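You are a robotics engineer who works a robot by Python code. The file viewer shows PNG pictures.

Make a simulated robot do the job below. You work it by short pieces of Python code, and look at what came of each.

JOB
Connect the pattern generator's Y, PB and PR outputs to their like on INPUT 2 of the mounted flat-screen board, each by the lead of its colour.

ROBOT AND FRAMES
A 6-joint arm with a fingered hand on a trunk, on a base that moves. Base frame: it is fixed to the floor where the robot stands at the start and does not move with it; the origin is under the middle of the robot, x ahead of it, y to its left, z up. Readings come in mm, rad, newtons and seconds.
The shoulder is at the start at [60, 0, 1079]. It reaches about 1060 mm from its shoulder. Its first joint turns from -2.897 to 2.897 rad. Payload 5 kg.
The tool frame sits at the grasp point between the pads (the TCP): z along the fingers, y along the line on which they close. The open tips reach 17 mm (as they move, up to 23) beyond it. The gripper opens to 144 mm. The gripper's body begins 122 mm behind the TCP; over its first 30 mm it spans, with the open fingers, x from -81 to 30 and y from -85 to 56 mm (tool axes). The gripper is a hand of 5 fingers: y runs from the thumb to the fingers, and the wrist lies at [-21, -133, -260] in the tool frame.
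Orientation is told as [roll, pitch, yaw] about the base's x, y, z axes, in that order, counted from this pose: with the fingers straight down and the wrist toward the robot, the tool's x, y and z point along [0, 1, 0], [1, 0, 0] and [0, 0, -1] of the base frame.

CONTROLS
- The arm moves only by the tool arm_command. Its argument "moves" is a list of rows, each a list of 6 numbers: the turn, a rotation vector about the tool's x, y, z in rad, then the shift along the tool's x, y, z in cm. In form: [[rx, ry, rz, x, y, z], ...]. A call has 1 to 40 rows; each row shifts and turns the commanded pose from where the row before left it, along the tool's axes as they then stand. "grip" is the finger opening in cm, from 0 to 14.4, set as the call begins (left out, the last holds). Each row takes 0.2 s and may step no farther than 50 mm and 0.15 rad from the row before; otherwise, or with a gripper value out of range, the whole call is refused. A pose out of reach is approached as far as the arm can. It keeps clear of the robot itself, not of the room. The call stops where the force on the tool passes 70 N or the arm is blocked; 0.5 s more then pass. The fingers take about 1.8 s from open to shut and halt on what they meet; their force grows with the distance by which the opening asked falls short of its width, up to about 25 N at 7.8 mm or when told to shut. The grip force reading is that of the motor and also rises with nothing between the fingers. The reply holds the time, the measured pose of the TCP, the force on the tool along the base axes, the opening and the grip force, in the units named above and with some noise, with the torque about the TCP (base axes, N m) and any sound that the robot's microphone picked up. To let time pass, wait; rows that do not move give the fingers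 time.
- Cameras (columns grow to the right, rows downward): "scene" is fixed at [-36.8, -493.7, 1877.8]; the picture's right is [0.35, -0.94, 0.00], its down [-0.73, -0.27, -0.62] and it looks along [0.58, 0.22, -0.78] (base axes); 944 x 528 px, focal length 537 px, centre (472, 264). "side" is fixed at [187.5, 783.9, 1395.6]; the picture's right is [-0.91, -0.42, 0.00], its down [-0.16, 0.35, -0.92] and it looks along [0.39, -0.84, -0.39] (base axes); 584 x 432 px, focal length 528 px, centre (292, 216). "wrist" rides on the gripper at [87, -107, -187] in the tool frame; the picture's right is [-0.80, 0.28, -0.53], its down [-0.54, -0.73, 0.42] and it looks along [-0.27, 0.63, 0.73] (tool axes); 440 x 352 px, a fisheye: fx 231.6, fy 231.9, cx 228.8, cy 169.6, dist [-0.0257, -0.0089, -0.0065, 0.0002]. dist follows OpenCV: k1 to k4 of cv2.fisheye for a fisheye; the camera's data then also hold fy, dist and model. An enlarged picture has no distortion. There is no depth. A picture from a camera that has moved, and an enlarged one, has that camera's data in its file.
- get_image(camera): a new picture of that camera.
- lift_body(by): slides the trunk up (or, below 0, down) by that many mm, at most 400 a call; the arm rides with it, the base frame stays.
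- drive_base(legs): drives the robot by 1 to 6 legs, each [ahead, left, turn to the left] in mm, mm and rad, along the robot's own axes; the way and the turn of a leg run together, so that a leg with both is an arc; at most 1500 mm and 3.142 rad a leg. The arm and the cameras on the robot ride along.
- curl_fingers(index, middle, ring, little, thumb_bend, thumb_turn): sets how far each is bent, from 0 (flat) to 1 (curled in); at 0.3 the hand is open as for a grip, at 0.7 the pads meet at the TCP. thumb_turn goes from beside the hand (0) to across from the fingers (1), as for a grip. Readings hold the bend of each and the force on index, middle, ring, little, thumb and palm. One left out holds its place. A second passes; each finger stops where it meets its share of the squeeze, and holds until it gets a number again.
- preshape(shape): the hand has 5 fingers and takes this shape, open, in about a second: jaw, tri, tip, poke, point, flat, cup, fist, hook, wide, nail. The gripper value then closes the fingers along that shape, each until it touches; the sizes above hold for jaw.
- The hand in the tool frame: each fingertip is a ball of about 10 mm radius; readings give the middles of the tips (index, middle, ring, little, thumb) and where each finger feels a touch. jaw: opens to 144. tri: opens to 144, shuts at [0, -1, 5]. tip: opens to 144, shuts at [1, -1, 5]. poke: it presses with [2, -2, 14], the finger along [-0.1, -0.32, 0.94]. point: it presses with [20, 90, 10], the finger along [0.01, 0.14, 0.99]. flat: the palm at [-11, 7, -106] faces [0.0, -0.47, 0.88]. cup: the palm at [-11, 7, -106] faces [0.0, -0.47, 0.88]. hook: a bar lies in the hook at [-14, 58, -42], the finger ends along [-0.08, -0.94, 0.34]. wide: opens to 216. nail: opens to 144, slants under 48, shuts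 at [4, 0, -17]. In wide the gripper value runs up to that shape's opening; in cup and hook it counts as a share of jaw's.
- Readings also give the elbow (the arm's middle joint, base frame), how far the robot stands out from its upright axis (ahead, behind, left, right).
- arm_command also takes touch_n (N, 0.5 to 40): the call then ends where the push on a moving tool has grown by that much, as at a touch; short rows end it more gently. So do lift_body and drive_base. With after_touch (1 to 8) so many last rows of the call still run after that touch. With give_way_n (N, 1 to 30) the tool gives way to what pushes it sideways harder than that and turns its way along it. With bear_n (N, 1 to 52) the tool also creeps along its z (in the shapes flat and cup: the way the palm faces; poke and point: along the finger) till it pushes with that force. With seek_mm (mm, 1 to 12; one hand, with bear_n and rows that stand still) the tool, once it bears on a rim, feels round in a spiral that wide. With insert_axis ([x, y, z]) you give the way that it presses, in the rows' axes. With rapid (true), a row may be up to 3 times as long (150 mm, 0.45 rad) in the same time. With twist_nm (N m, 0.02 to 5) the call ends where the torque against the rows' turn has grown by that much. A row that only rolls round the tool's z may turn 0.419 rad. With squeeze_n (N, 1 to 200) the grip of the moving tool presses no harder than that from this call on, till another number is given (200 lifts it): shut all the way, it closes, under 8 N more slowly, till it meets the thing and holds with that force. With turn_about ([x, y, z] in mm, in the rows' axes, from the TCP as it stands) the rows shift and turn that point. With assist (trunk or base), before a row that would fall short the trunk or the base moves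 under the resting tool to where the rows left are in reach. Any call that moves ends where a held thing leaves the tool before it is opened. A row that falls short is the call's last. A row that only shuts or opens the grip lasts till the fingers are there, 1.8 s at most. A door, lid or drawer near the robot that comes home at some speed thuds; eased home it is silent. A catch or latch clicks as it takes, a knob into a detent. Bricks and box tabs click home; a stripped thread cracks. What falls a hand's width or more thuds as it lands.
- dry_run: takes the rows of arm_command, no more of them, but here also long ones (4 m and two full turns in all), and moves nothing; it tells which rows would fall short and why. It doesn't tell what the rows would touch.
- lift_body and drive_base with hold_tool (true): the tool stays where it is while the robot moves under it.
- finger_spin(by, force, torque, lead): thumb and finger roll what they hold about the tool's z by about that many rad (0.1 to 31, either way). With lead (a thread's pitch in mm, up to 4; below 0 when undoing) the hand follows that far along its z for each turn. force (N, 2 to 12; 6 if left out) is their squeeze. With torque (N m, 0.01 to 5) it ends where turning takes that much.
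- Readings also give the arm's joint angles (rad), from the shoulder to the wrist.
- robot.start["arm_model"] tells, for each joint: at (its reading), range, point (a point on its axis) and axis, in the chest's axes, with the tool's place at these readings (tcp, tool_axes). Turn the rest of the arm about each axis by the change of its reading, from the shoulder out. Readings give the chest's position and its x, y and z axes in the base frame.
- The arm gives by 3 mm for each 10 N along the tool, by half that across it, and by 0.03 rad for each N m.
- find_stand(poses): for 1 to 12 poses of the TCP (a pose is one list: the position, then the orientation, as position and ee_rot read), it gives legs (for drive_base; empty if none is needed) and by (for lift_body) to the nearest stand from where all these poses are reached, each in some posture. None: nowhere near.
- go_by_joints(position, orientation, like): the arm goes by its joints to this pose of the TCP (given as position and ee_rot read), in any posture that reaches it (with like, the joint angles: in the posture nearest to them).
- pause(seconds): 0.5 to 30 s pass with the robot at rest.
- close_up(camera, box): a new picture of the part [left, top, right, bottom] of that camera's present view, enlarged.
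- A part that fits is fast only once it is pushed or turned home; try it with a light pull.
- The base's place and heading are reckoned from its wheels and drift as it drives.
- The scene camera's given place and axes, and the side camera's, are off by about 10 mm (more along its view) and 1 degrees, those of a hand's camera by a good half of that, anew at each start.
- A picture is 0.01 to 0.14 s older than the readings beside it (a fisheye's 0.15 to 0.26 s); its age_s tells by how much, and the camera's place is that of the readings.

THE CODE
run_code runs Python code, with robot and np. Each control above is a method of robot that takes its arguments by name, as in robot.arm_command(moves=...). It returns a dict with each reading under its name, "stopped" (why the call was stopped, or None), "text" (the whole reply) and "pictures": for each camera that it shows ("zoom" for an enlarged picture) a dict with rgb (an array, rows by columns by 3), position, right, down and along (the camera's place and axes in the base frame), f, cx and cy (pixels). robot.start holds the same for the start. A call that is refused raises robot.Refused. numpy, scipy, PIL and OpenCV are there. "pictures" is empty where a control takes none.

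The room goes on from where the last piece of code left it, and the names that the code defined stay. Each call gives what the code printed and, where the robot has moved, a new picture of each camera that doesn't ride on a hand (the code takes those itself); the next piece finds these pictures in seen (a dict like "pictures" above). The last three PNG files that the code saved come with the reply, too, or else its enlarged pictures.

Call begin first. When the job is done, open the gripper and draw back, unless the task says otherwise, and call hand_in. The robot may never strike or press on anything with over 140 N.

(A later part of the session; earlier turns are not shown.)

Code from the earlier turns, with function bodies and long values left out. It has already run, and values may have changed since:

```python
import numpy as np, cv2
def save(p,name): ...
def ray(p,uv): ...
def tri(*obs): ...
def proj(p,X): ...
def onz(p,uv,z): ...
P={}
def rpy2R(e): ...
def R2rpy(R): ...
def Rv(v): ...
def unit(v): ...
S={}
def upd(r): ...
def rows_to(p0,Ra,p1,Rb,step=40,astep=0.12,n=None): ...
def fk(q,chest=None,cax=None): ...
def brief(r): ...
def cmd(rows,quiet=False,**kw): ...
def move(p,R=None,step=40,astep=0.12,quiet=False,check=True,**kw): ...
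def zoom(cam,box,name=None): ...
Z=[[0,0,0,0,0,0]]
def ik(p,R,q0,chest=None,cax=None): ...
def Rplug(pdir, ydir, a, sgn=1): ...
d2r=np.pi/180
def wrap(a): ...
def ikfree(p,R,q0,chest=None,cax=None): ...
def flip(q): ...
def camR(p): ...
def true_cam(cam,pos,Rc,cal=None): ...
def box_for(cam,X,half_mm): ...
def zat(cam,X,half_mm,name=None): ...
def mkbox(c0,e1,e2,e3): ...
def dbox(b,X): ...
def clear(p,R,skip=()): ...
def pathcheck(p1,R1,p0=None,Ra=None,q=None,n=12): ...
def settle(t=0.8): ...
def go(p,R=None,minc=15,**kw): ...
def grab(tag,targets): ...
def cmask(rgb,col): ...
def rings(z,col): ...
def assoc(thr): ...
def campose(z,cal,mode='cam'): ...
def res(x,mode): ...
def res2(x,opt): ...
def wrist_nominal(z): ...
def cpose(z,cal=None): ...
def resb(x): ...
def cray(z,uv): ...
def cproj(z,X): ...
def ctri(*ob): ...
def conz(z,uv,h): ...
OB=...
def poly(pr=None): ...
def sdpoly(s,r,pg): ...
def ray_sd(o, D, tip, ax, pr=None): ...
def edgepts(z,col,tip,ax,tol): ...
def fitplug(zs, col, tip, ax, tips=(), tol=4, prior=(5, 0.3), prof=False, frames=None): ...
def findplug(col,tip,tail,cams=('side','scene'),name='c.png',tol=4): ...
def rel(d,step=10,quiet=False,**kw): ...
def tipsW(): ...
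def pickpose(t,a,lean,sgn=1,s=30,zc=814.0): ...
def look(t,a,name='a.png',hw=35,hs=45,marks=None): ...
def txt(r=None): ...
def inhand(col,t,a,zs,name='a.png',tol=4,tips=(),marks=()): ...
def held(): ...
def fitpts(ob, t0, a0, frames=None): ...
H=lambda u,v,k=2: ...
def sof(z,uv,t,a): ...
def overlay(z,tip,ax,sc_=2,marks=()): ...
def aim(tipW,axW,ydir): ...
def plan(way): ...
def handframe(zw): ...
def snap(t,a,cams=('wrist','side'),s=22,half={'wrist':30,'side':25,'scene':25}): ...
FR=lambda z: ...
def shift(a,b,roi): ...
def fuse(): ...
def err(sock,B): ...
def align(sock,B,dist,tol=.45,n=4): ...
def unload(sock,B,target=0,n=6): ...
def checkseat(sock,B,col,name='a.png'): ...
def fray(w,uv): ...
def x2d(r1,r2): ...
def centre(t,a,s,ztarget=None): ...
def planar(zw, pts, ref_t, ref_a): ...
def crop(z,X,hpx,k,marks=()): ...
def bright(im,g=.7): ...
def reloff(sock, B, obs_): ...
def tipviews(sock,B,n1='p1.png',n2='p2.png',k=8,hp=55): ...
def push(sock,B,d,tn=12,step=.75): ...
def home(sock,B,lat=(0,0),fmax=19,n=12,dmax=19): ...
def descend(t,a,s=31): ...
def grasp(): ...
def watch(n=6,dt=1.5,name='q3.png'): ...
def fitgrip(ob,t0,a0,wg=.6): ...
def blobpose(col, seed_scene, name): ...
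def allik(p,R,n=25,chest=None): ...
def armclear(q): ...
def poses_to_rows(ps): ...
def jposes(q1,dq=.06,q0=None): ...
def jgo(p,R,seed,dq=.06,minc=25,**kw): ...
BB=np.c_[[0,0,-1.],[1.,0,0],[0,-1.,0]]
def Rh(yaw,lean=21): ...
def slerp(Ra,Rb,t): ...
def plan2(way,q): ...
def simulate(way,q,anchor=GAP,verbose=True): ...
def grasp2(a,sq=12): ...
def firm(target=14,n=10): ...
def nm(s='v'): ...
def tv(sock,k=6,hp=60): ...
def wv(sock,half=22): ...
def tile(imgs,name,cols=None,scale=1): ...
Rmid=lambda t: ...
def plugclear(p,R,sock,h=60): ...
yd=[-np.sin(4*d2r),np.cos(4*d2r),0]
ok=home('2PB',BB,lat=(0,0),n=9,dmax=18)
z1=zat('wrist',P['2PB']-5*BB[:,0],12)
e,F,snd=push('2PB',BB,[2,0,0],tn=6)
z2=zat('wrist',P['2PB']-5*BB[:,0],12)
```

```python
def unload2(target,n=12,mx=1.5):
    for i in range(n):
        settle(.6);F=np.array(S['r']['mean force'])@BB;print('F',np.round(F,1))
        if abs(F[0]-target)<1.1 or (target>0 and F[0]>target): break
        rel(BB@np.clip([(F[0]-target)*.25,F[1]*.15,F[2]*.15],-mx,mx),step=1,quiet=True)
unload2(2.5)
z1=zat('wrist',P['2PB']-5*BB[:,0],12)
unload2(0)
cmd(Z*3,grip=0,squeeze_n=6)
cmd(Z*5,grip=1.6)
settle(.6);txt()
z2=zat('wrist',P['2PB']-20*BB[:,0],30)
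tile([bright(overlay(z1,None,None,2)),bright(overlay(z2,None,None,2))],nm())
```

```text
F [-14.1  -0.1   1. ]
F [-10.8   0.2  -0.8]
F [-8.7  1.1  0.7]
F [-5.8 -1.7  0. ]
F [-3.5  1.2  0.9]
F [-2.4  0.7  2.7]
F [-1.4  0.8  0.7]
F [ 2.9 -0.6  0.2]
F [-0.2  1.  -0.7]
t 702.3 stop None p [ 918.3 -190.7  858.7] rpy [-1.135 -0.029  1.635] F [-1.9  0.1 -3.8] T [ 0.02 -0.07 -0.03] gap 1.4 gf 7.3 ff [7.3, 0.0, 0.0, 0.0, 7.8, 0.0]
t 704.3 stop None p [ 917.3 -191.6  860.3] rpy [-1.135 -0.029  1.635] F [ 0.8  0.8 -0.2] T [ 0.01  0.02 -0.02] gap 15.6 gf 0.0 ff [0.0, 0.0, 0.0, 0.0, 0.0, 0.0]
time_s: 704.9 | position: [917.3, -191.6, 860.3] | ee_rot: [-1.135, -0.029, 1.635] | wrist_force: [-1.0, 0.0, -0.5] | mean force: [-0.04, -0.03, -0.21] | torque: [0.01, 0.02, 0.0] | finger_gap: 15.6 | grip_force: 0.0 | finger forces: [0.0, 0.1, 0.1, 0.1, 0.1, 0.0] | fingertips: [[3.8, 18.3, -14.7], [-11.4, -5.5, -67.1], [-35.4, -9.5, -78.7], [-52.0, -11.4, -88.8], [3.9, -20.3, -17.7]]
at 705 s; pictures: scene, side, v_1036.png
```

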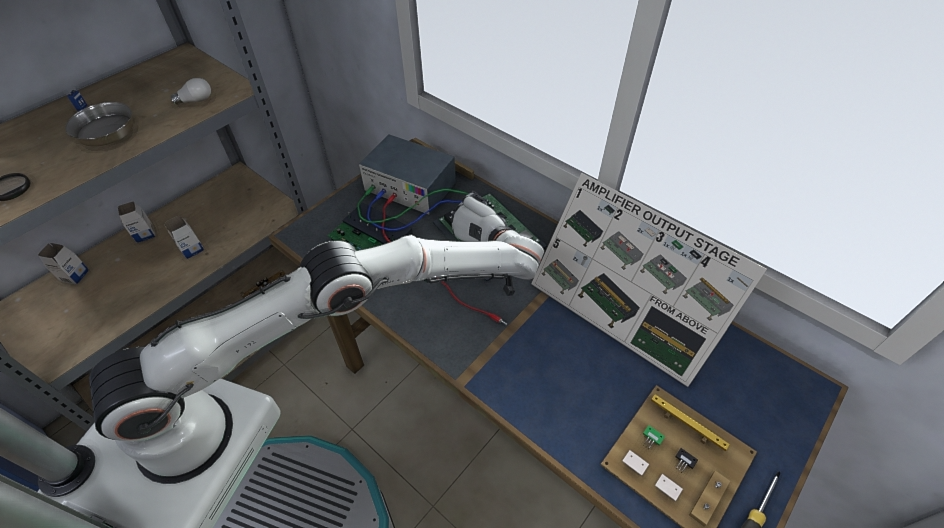

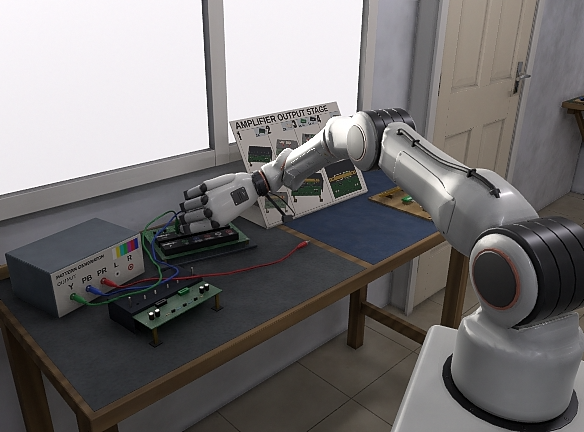

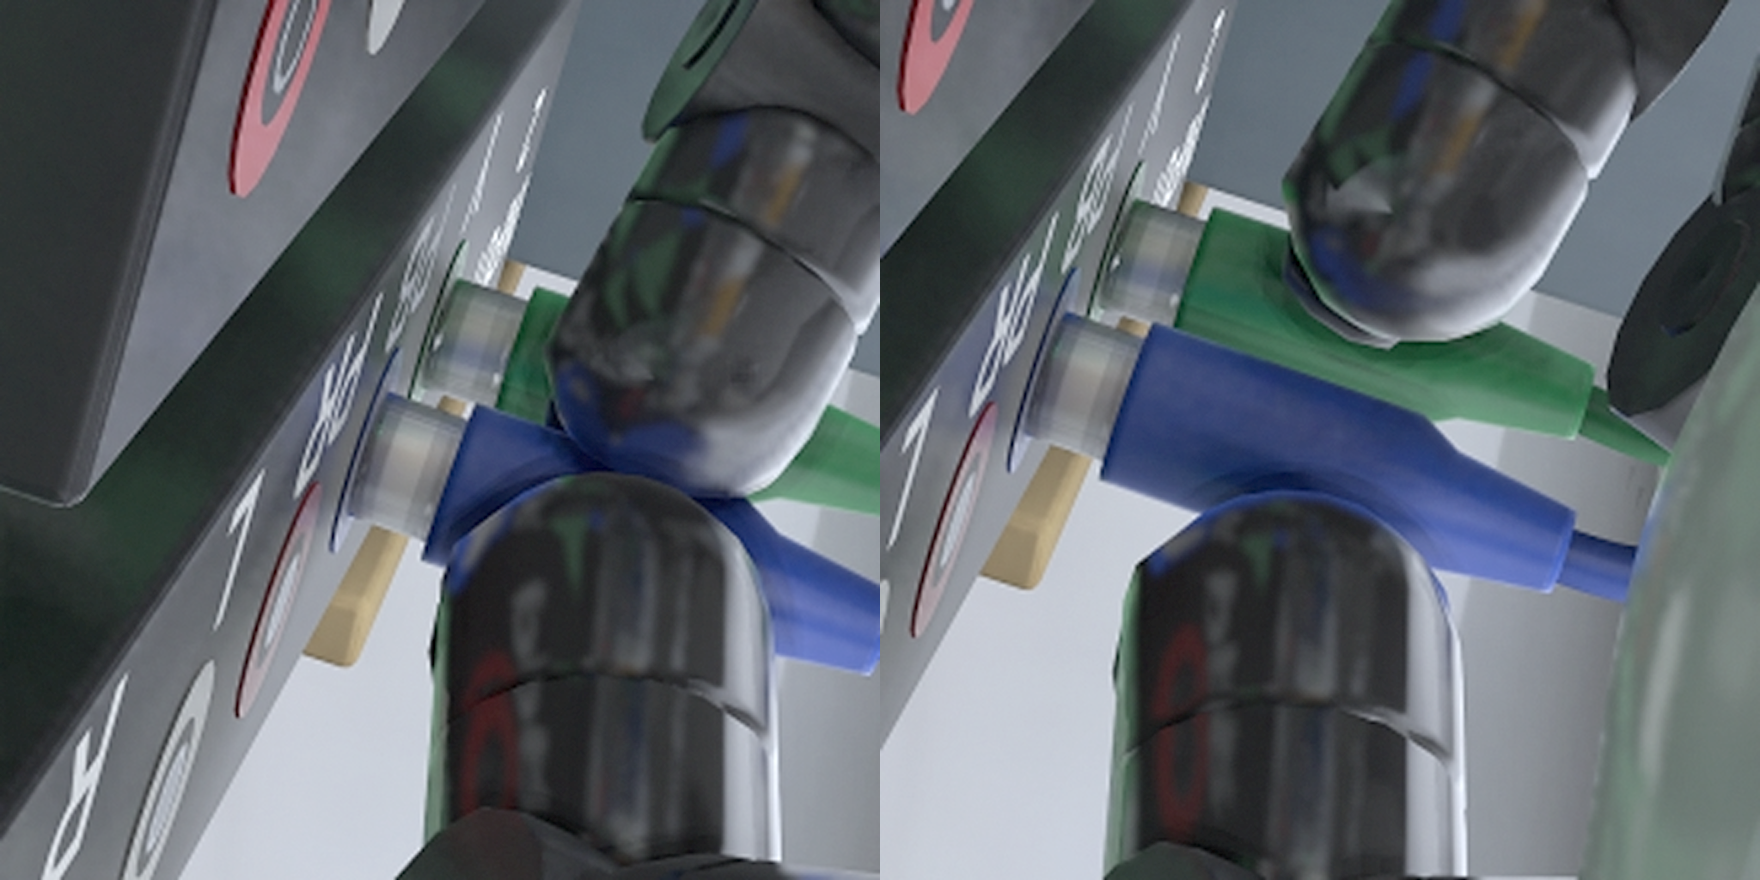

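```python
rel(-S['R'][:,2]*30,step=3,touch_n=3)
z1=zoom('side',[120,170,270,280])
r=rel(-S['R'][:,2]*30+[0,-5,10],step=5,touch_n=3)
z2=zoom('side',[120,170,270,280])
tile([z1,z2],nm(),scale=1.5)
```

```text
t 707.3 stop None p [ 890.7 -193.7  873.9] rpy [-1.134 -0.026  1.635] F [ 0.1  0.4 -0.3] T [ 0.01 -0.01  0.  ] gap 15.6 gf 0.0 ff [0.0, 0.0, 0.0, 0.0, 0.0, 0.1]
t 709.4 stop None p [ 864.7 -200.9  896.2] rpy [-1.134 -0.026  1.635] F [ 0.8 -0.3 -0.3] T [-0.02  0.02  0.  ] gap 15.6 gf 0.0 ff [0.0, 0.1, 0.1, 0.0, 0.0, 0.1]
at 709 s; pictures: scene, side, v_1037.png
```

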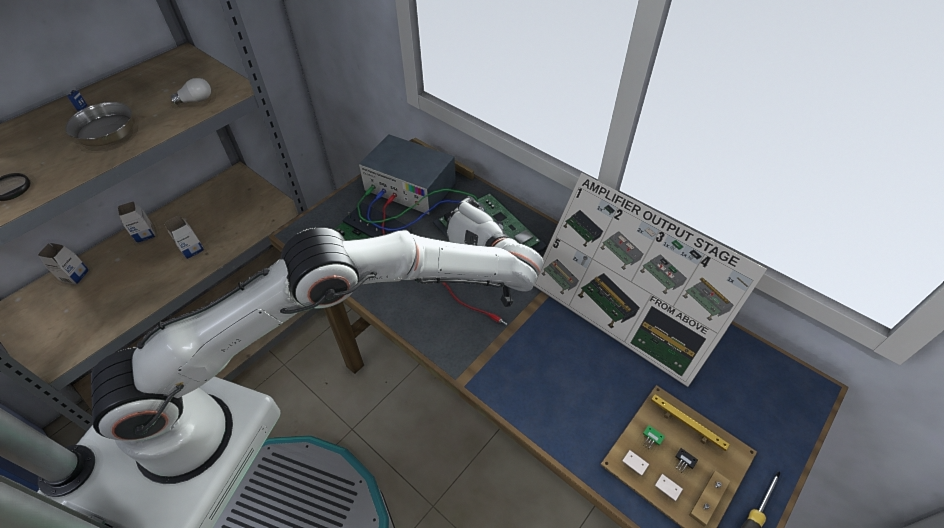

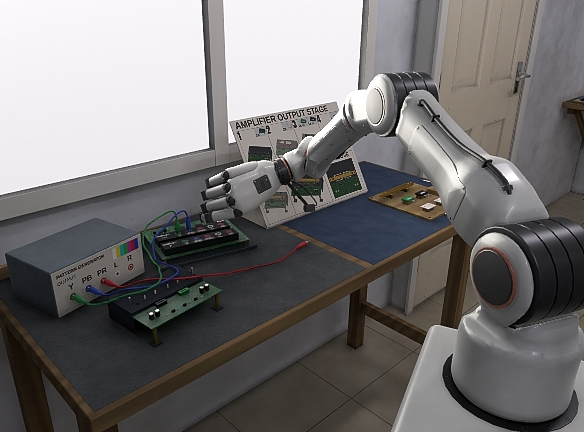

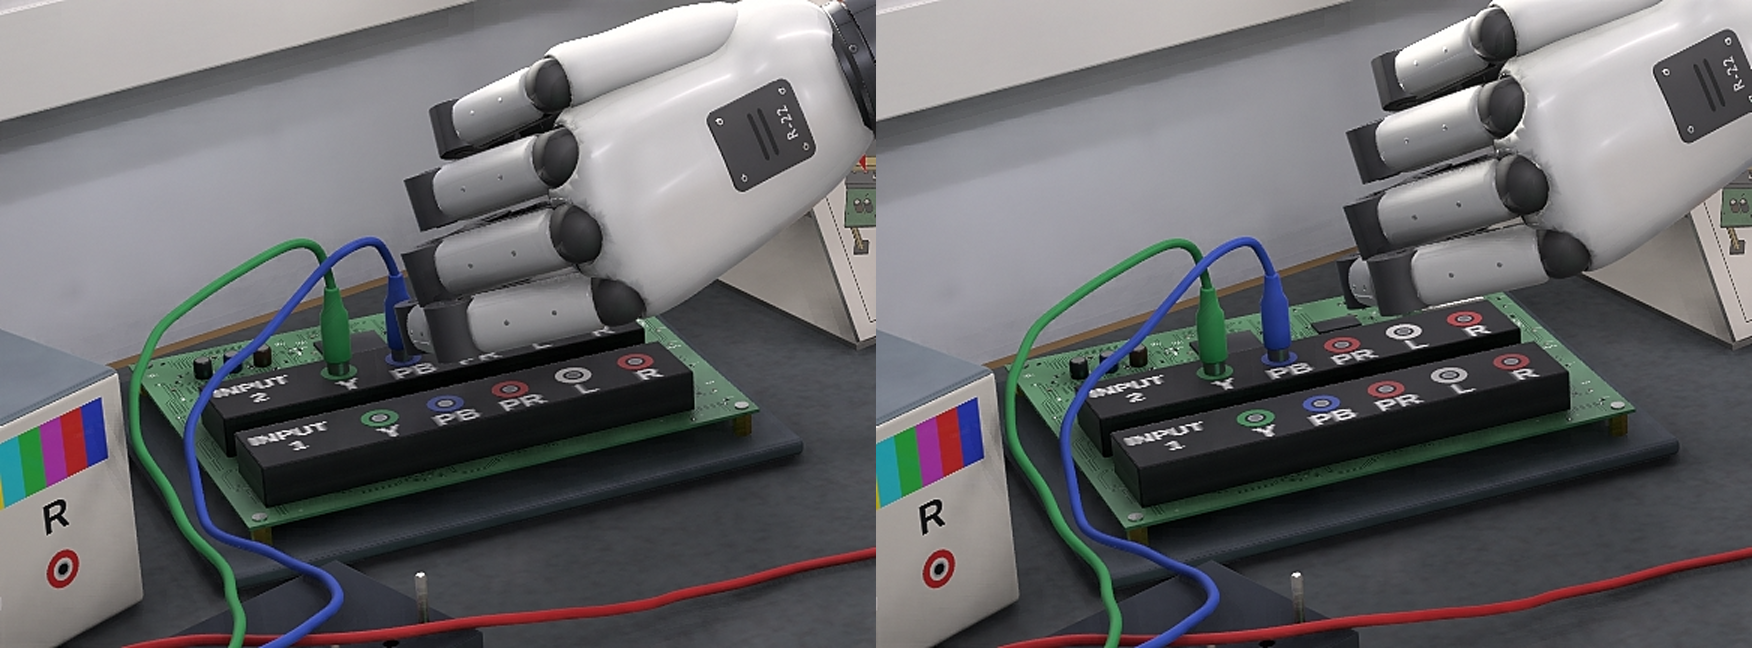

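```python
go(S['p']+[-70,10,100],step=15,minc=10,touch_n=4)
cmd(Z*4,grip=2.2,quiet=True);settle(.6)
tr,ar=blobpose('r',(495,317),nm('red'));print(tr,ar)
z1=zoom('side',[60,230,240,350]);tile([bright(z1['rgb'])],nm('leads'),scale=2)
pp,pR=pickpose(tr,ar,24*d2r,s=33);print(pp)
print(clear(pp,pR)[:4])
for h in (0,30,60,90): print(h,ikfree(pp+[0,0,h],pR,np.array([.52,1.3,0,.63,-1.27,2.24,2.25])))
```

```text
t 715.5 stop None p [ 795.1 -190.8  995.1] rpy [-1.137 -0.028  1.635] F [-0.3  0.1 -0.2] T [-0.01 -0.02 -0.03] gap 15.6 gf 0.0 ff [0.0, 0.0, 0.0, 0.1, 0.0, 0.0]
[ 644.387 -337.853  804.216] [-0.26  -0.966 -0.011]
[ 652.29  -309.649  797.919]
[(1.7, 'table', 'itip'), (52.7, 'board', 'tmcp'), (81.4, 'blocks', 'palm2'), (85.2, 'poster', 'tip_')]
0 (array([ 0.505,  1.287,  0.   ,  0.653, -1.282,  2.225,  2.289]), np.float64(5.338195743661831e-13))
30 (array([ 0.505,  1.238,  0.   ,  0.67 , -1.316,  2.273,  2.243]), np.float64(2.4360905387517397e-13))
60 (array([ 0.505,  1.196,  0.   ,  0.673, -1.36 ,  2.332,  2.184]), np.float64(2.716502159778788e-13))
90 (array([ 0.505,  1.162,  0.   ,  0.662, -1.418,  2.405,  2.111]), np.float64(3.083036500744783e-13))
at 717 s; pictures: scene, side, red_1038.png, leads_1039.png
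```

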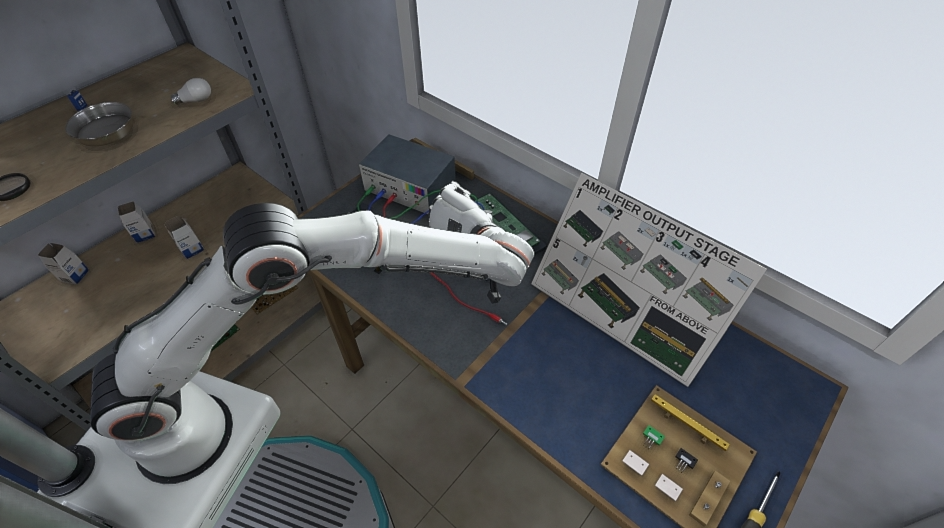

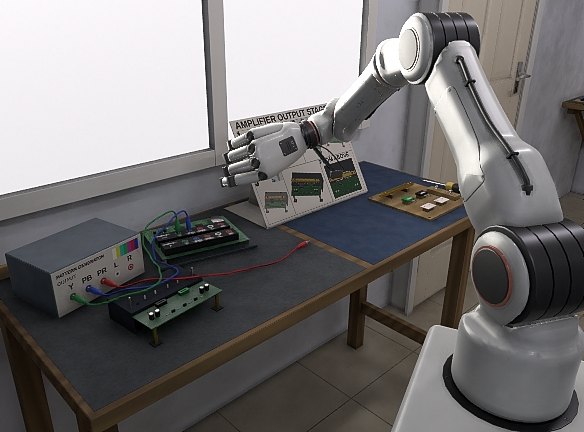

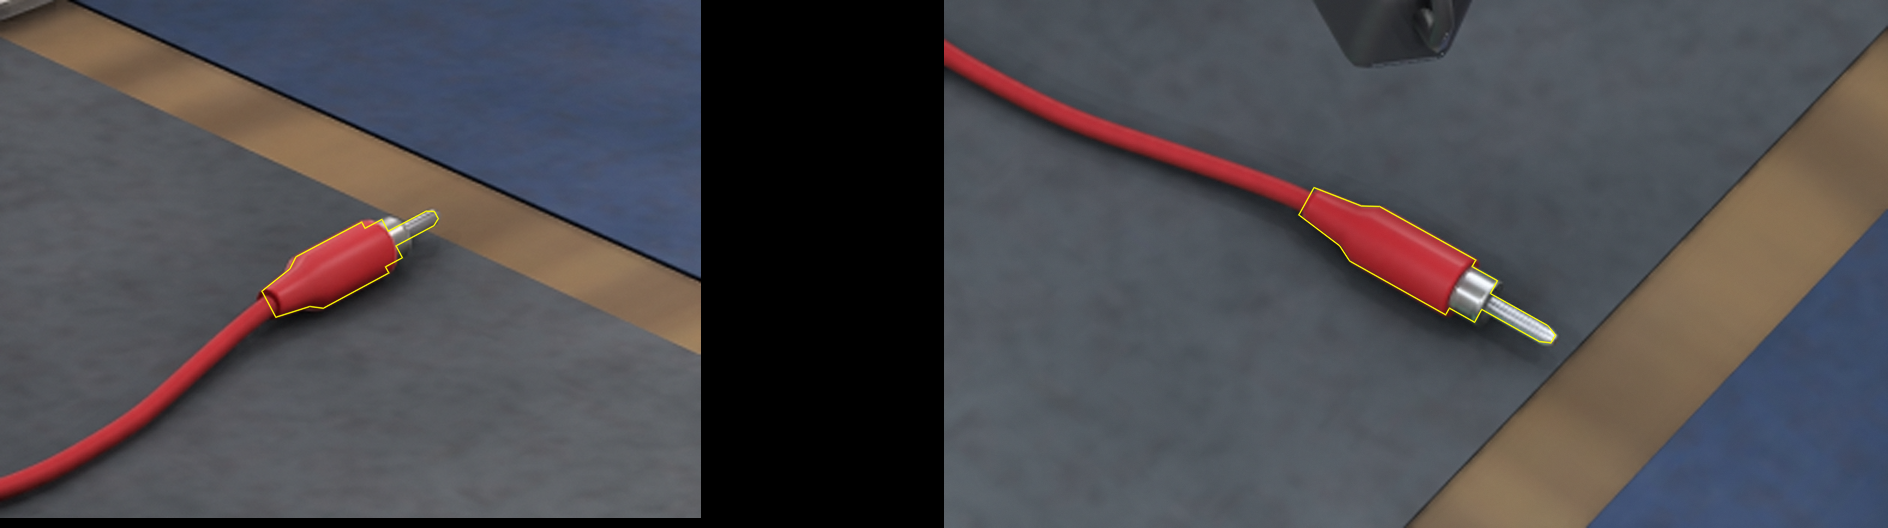

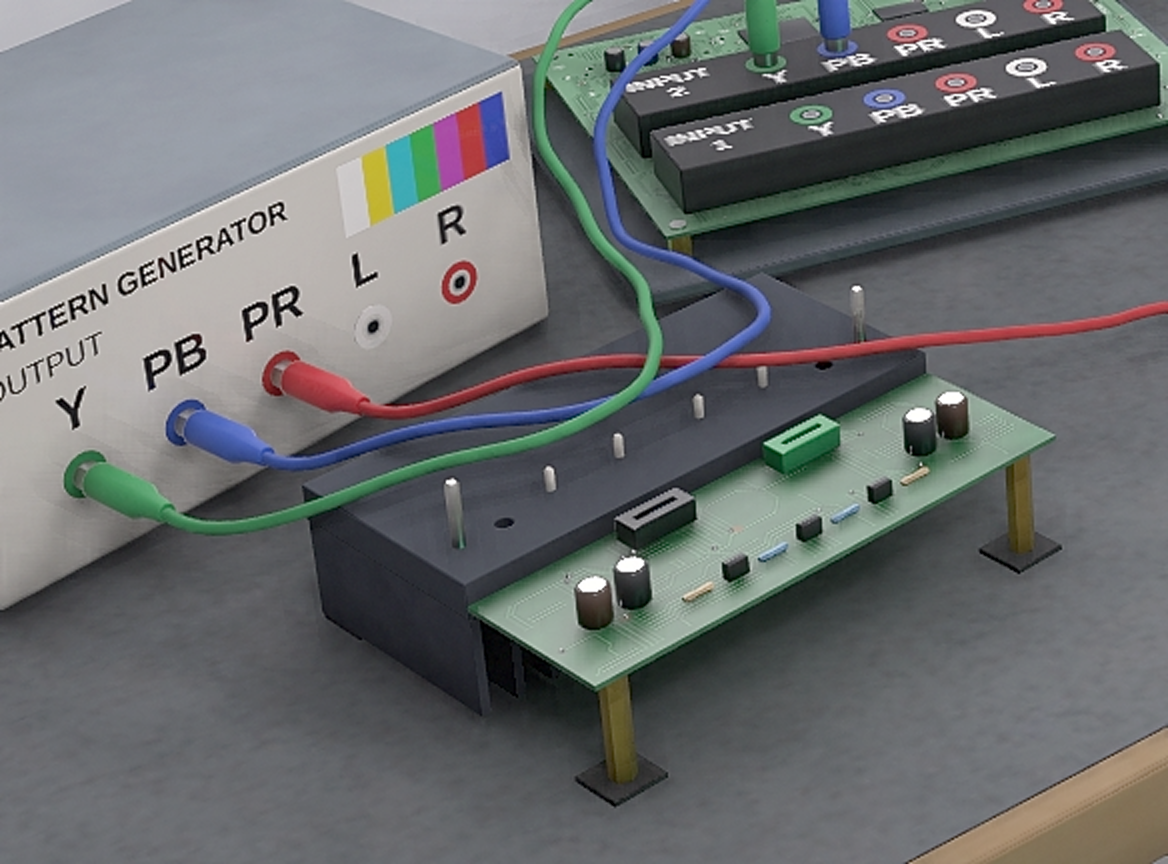

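```python
OB['plugs']=(np.array([905.,-130,865]),np.eye(3),np.array([45.,85,45]))
print(clear(pp,pR)[:4])
jgo(pp+[0,0,90],pR,[.505,1.162,0,.662,-1.418,2.405,2.111])
move(pp+[0,0,25],pR,step=12,touch_n=4);settle();fuse()
zs=snap(tr,ar,cams=('wrist','scene'),half={'wrist':40,'scene':40})
tile([bright(overlay(zs[0],tr,ar,1.6,marks=tipsW())),bright(overlay(zs[1],tr,ar,1.0,marks=tipsW()))],nm())
centre(tr,ar,33)
```

```text
[(1.7, 'table', 'itip'), (52.7, 'board', 'tmcp'), (58.2, 'plugs', 'wr2'), (81.4, 'blocks', 'palm2')]
q [ 0.5   1.16  0.    0.66 -1.42  2.4   2.11] 4.039142858955201e-13 (45.7, 'table', 'itip')
t 725.7 stop None p [ 651.9 -311.   888.8] rpy [ 0.421 -0.001  2.877] F [-1.1  0.2  0. ] T [-0.02  0.   -0.01] gap 20.0 gf 0.1 ff [0.0, 0.0, 0.1, 0.1, 0.0, 0.1]
now q [ 0.504  1.161  0.     0.665 -1.419  2.403  2.115]
t 728.8 stop None p [ 650.5 -308.8  822.4] rpy [ 0.424 -0.001  2.882] F [ 0.8  0.4 -0.4] T [-0.02 -0.03 -0.02] gap 20.0 gf 0.0 ff [0.1, 0.1, 0.0, 0.1, 0.0, 0.0]
centre err [-0.274 -2.033] ball z 838.953792602742
at 730 s; pictures: scene, side, v_1040.png
```

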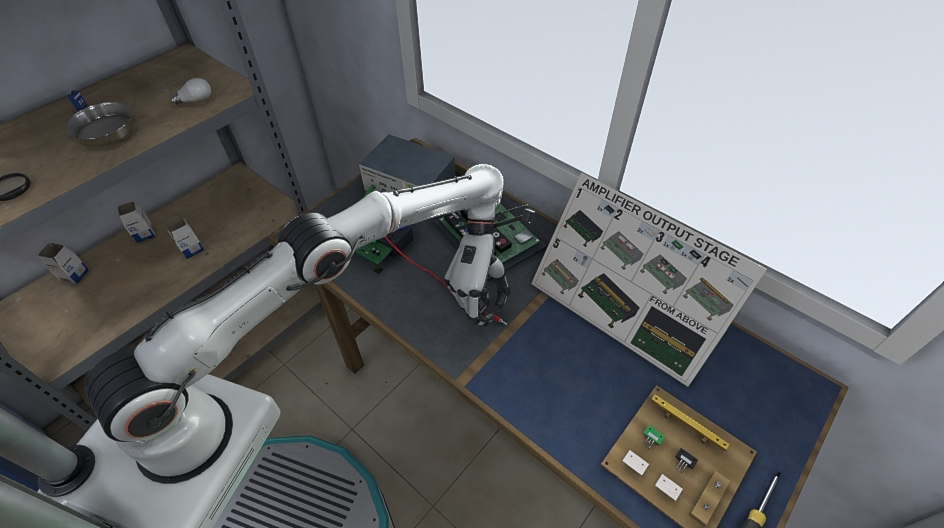

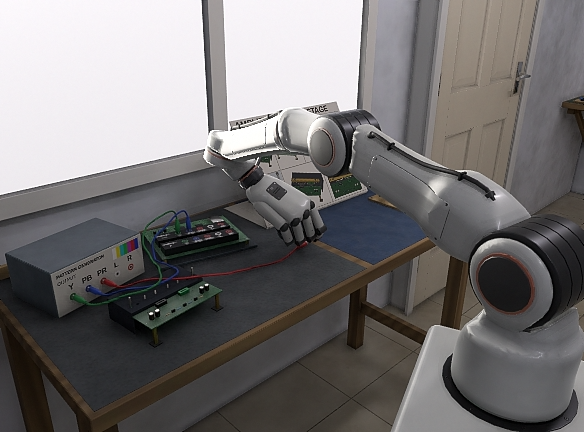

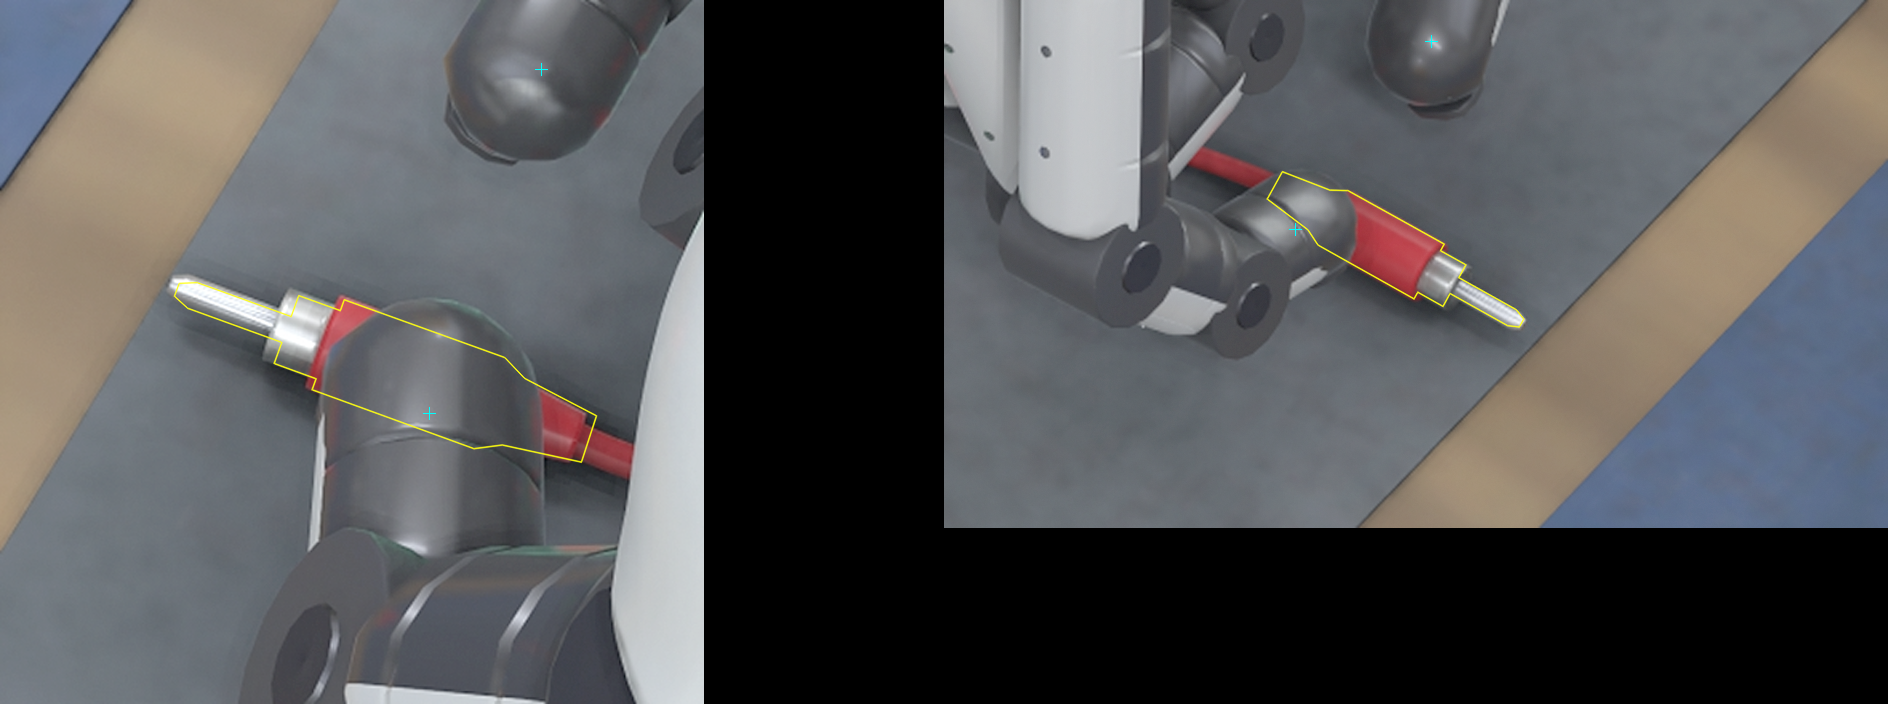

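```python
move(pp+[0,0,5],pR,step=4,touch_n=3);settle();fuse()
descend(tr,ar,33)
zs=snap(tr,ar,cams=('wrist','scene'),half={'wrist':40,'scene':40})
tile([bright(overlay(zs[0],tr,ar,1.6,marks=tipsW())),bright(overlay(zs[1],tr,ar,1.0,marks=tipsW()))],nm())
```

```text
t 731.1 stop None p [ 654.5 -310.2  802.9] rpy [0.417 0.003 2.874] F [0.2 0.2 0.4] T [ 0.05 -0.01 -0.01] gap 20.0 gf 0.1 ff [0.0, 0.0, 0.0, 0.1, 0.0, 0.0]
centre err [-0.704  1.835] ball z 819.3065451457655
centre err [ 0.165 -0.209] ball z 819.2903451042639
time_s: 737.0 | position: [652.2, -309.5, 795.1] | ee_rot: [0.416, 0.004, 2.876] | wrist_force: [0.7, 0.5, 1.9] | mean force: [0.21, -0.25, 0.52] | torque: [0.0, -0.03, -0.03] | finger_gap: 22.9 | grip_force: 0.0 | finger forces: [0.0, 0.0, 0.0, 0.0, 1.0, 0.1] | fingertips: [[4.5, 21.4, -15.6], [-11.4, -5.5, -67.1], [-35.4, -9.5, -78.7], [-52.0, -11.4, -88.8], [3.1, -21.9, -18.1]] | touch: [-, -, -, -, [-3.2, -13.8, -5.5]]
stopped in row 14: the force on the tool changed by as much as was asked; the commanded pose now lies on the row's line, as far along as the tool got [array([ 631.921, -302.226,  810.794]), array([ 674.29 , -311.418,  812.663])]
centre err [-0.77   0.353] ball z 811.7286851359064
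at 737 s; pictures: scene, side, v_1041.png
```

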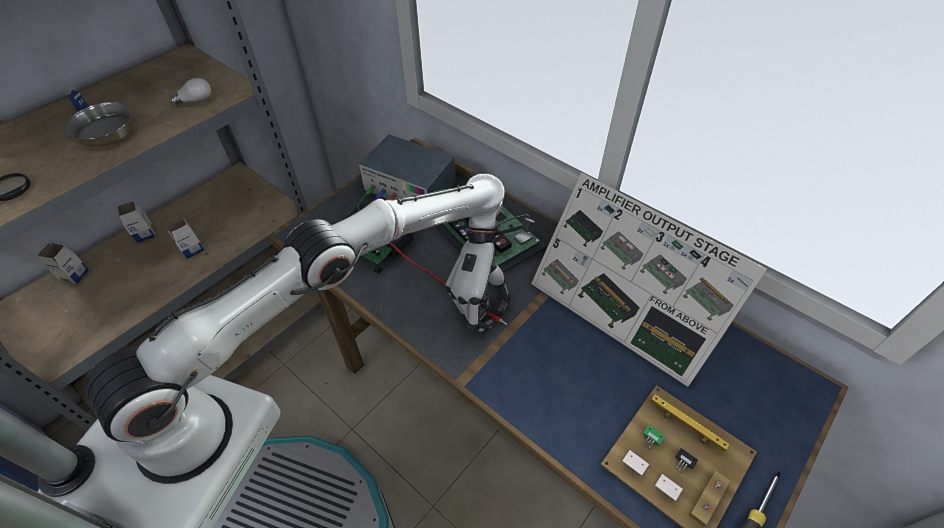

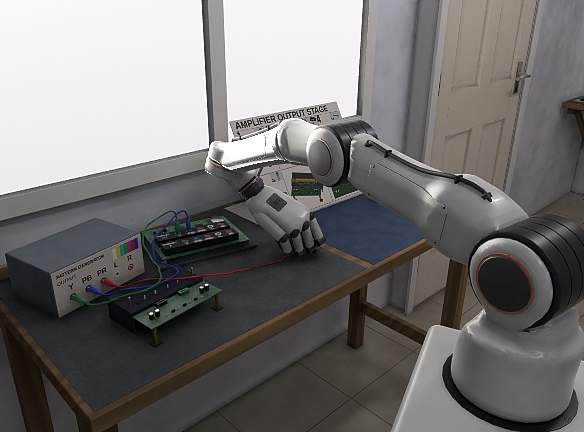

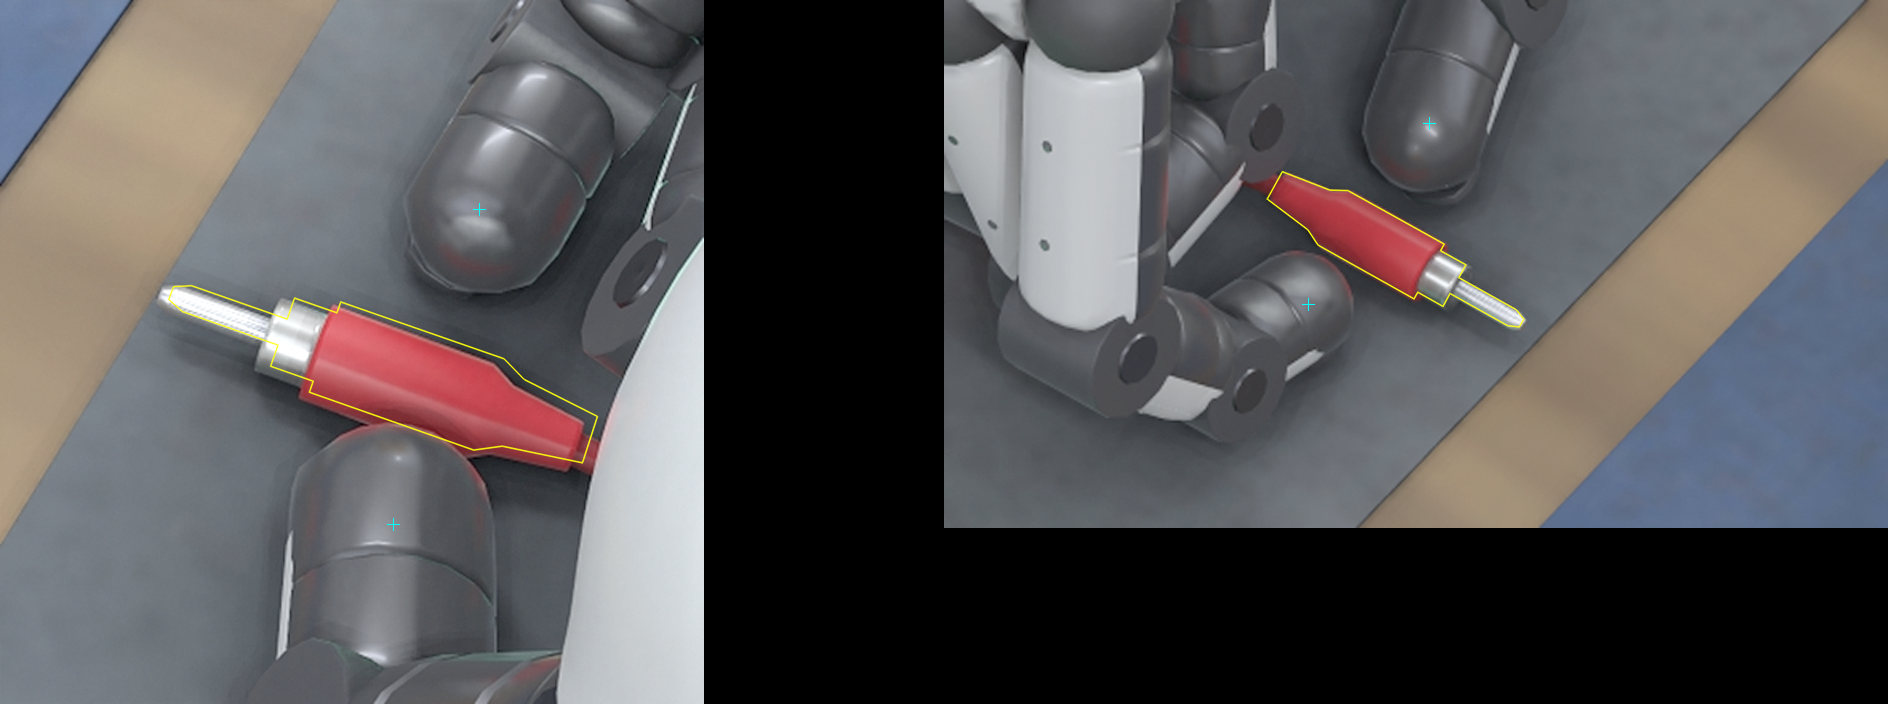

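```python
tt=S['R'].T@(tr+ar*1.5-S['p']);at=S['R'].T@ar;print(tt,at)
grasp2(ar,sq=17)
t,a=held()
zs=snap(t,a,cams=('wrist','scene'))
tile([bright(overlay(zs[0],t,a,2)),bright(overlay(zs[1],t,a,1.0))],nm())
```

```text
[31.606  0.009  3.676] [ 0.91  -0.004  0.414]
time_s: 740.0 | position: [652.7, -308.9, 795.5] | ee_rot: [0.416, 0.004, 2.876] | wrist_force: [0.5, 0.5, 1.3] | mean force: [0.52, 0.0, 1.6] | torque: [0.01, 0.02, 0.0] | finger_gap: 3.6 | grip_force: 5.3 | finger forces: [3.7, 0.0, 0.0, 0.0, 4.6, 0.1] | fingertips: [[4.3, 9.7, -15.6], [-11.5, -5.0, -79.4], [-36.1, -8.2, -89.2], [-52.6, -8.8, -96.1], [3.2, -14.6, -17.5]] | touch: [[4.5, 3.1, -13.0], -, -, -, [1.9, -6.4, -12.6]]
time_s: 741.7 | position: [653.9, -300.8, 819.1] | ee_rot: [0.416, 0.005, 2.878] | wrist_force: [0.0, 0.2, 0.6] | torque: [0.04, -0.04, 0.0] | finger_gap: 1.8 | grip_force: 2.9 | finger forces: [2.5, 0.0, 0.0, 0.1, 2.7, 0.0] | fingertips: [[5.2, 10.9, -14.5], [-11.5, -4.5, -76.9], [-35.2, -9.0, -87.3], [-51.7, -9.3, -94.9], [3.7, -14.3, -18.2]] | touch: [[2.8, 3.9, -11.5], -, -, -, [4.1, -5.8, -9.2]]
time_s: 745.4 | position: [653.6, -301.1, 818.8] | ee_rot: [0.416, 0.003, 2.875] | wrist_force: [-0.6, 0.9, -0.2] | mean force: [-0.08, -0.2, -0.2] | torque: [0.02, 0.02, -0.01] | finger_gap: 1.2 | grip_force: 8.2 | finger forces: [7.3, 0.0, 0.0, 0.0, 7.0, 0.0] | fingertips: [[4.6, 9.5, -16.0], [-11.5, -4.2, -83.4], [-36.0, -6.7, -92.8], [-51.8, -7.8, -99.4], [3.7, -14.3, -18.2]] | touch: [[1.7, 3.3, -9.7], -, -, -, [3.2, -6.4, -8.2]]
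at 745 s; pictures: scene, side, v_1042.png
```

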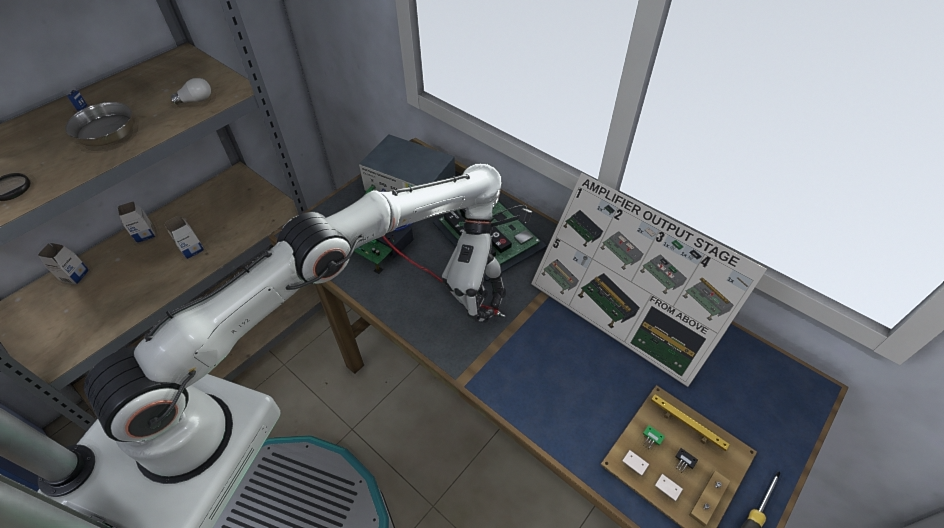

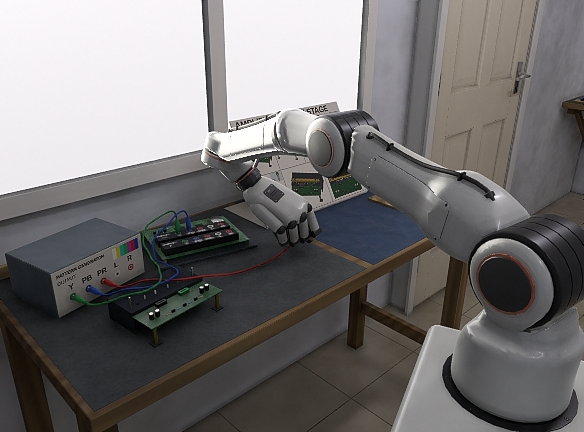

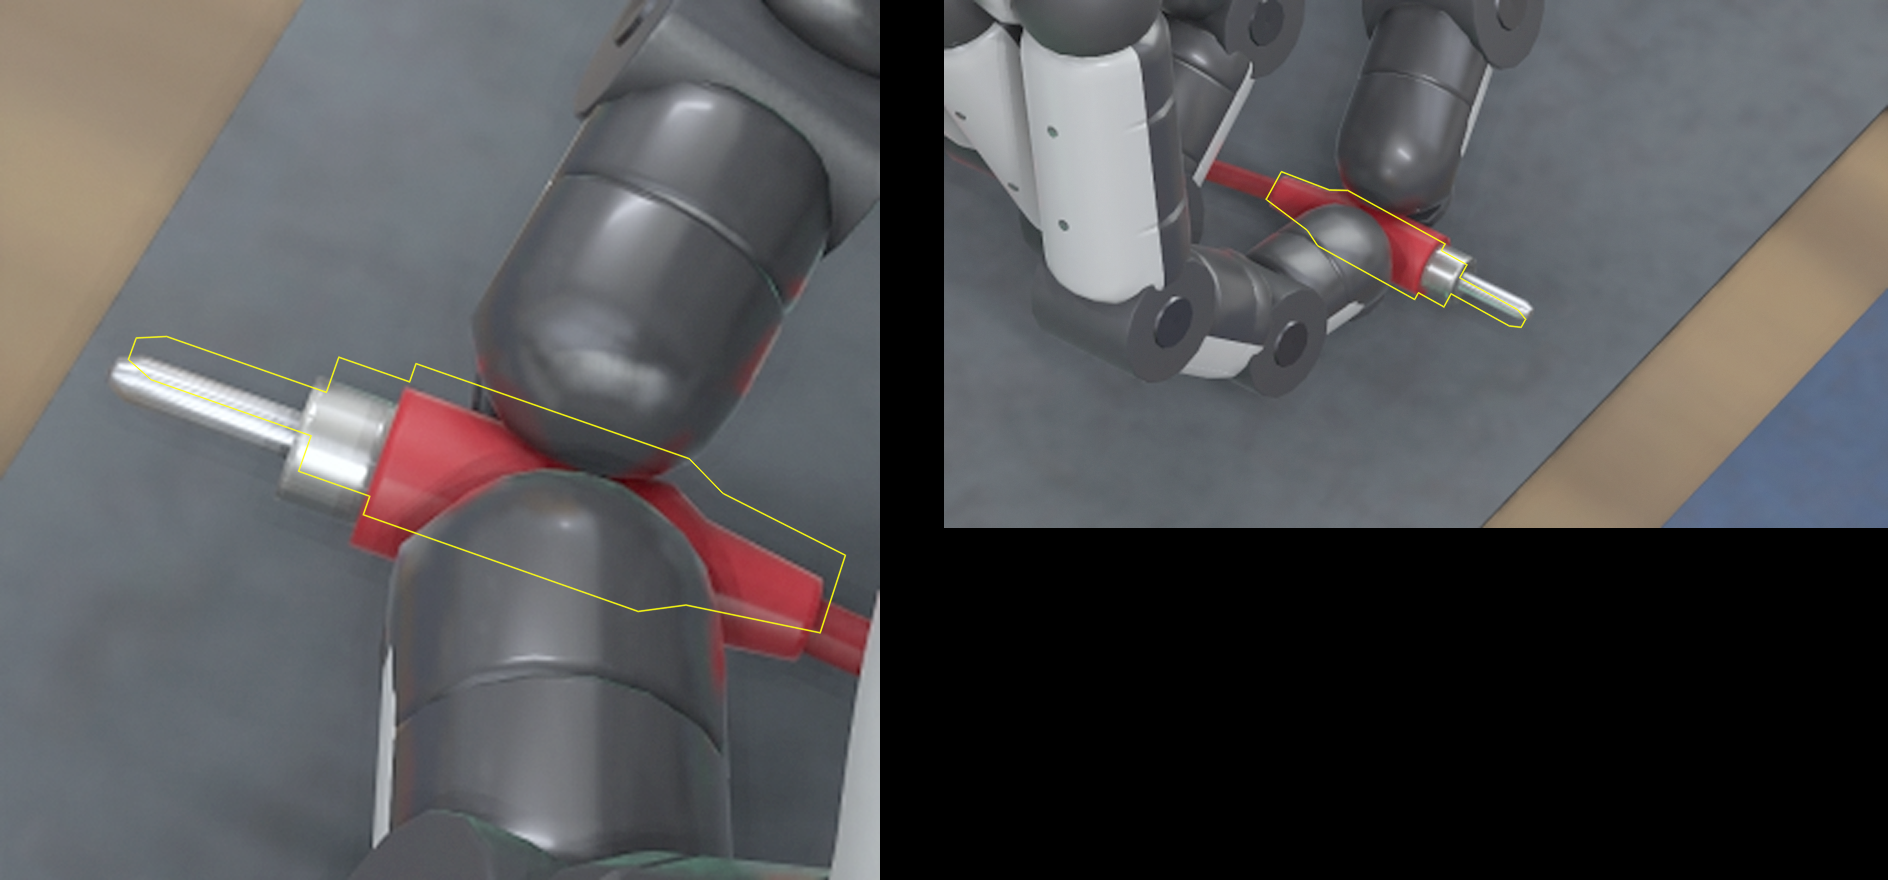

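```python
ob=[(zs[0],H(112,371),0),(zs[0],H(298,436),13.5),(zs[0],H(810,619),52),(zs[1],(587,313),0),(zs[1],(332,186),52)]
tt,at=fitpts(ob,tt,at,lambda z:z['fr']);print(tt,at,np.degrees(np.arcsin(at[2])))
pI,RI=aim(P['2PR']+[0,0,50],[0,0,-1],yd);R_a=S['R'].copy();Rmid=lambda t:slerp(R_a,RI,t)
wayR=[(np.array([672,-272,865.]),Rmid(.1)),(np.array([695,-228,935.]),Rmid(.35)),(np.array([720,-170,1005.]),Rmid(.62)),(np.array([755,-115,1060.]),Rmid(.88)),(np.array([825,-135,1055.]),RI),(np.array([875,-195,1000.]),RI)]
simulate([(S['p'],S['R'])]+wayR,S['q'],anchor=np.array([765,-3,850.]))
pF,RF=aim(P['2PR']+[0,0,-16],[0,0,-1],yd);print(plugclear(pF,RF,'2PB'),clear(pF,RF,skip=('plugs',))[:4],ikfree(pF,RF,np.array([.72,1.18,0,.97,.93,1.5,2.46])))
```

```text
fit rms 0.16
[32.097 -2.111  3.592] [ 0.927 -0.024  0.373] 21.925015953271707
[ 672. -272.  865.] ((22.5, 'table', 'itip'), array([ 0.51,  1.13,  0.  ,  0.7 , -1.15,  2.31,  2.25]), 'min|q6|', 2.24, 'inlim', True, np.float64(0.0)) plug dir [-0.33 -0.94 -0.11] span 266
[ 695. -228.  935.] ((67.4, 'table', 'itip'), array([ 0.63,  0.92,  0.  ,  0.84, -0.67,  2.23,  2.34]), 'min|q6|', 2.23, 'inlim', True, np.float64(0.0)) plug dir [-0.44 -0.76 -0.47] span 244
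[ 720. -170. 1005.] ((122.6, 'board', 'ttip'), array([ 0.74,  0.66,  0.  ,  1.19, -0.05,  1.97,  2.47]), 'min|q6|', 1.97, 'inlim', True, np.float64(0.0)) plug dir [-0.38 -0.46 -0.8 ] span 243
[ 755. -115. 1060.] ((168.9, 'plugs', 'ttip'), array([0.79, 0.48, 0.  , 1.56, 0.56, 1.73, 2.44]), 'min|q6|', 1.73, 'inlim', True, np.float64(0.0)) plug dir [-0.15 -0.14 -0.98] span 258
[ 825. -135. 1055.] ((143.9, 'plugs', 'ttip'), array([0.77, 0.63, 0.  , 1.47, 0.84, 1.67, 2.39]), 'min|q6|', 1.67, 'inlim', True, np.float64(0.0)) plug dir [ 0. -0. -1.] span 268
[ 875. -195. 1000.] ((80.2, 'plugs', 'itip'), array([0.78, 0.92, 0.  , 1.1 , 0.81, 1.7 , 2.45]), 'min|q6|', 1.67, 'inlim', True, np.float64(0.0)) plug dir [ 0. -0. -1.] span 278
[('itip', np.float64(7.7)), ('rpip', np.float64(16.1)), ('mpip', np.float64(18.1))] [(5.0, 'blocks', 'itip'), (16.0, 'board', 'itip'), (17.3, 'table', 'cam'), (65.9, 'poster', 'cam')] (array([0.774, 1.268, 0.   , 0.838, 0.836, 1.671, 2.382]), np.float64(6.484279879906873e-13))
at 745 s; pictures: none, as the robot has not moved
```

```python
ims=[]
for w in wayR[:3]:
    r=go(*w,step=8,astep=.04,minc=10,touch_n=2.5)
    ims.append(zoom('side',[60,150,340,360]));print(S['r']['mean force'])
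    if r['stopped'] or np.linalg.norm(S['r']['mean force'])>1.1: break
t,a=held();zw=zat('wrist',t-22*a,30)
tile(ims+[bright(overlay(zw,t,a,1))],nm(),cols=2,scale=1.3)
```

```text
t 749.0 stop None p [ 671.5 -271.3  865.6] rpy [0.272 0.086 2.779] F [ 0.5  0.3 -0.8] T [ 0.02 -0.01  0.02] gap 1.2 gf 7.5 ff [7.3, 0.0, 0.1, 0.1, 7.0, 0.1]
[0.12, -0.19, -0.04]
t 753.6 stop None p [ 695.5 -228.4  935.4] rpy [-0.132  0.242  2.461] F [0.4 0.2 0. ] T [-0.01  0.03  0.01] gap 1.2 gf 7.7 ff [7.3, 0.0, 0.0, 0.0, 7.1, 0.0]
[0.02, 0.03, -0.19]
t 758.7 stop None p [ 720.5 -171.7 1004.8] rpy [-0.601  0.235  2.078] F [ 0.3 -0.1 -0.3] T [-0.05  0.    0.01] gap 1.2 gf 7.2 ff [7.3, 0.1, 0.0, 0.0, 7.1, 0.0]
[-0.19, 0.11, -0.37]
at 759 s; pictures: scene, side, v_1043.png
```

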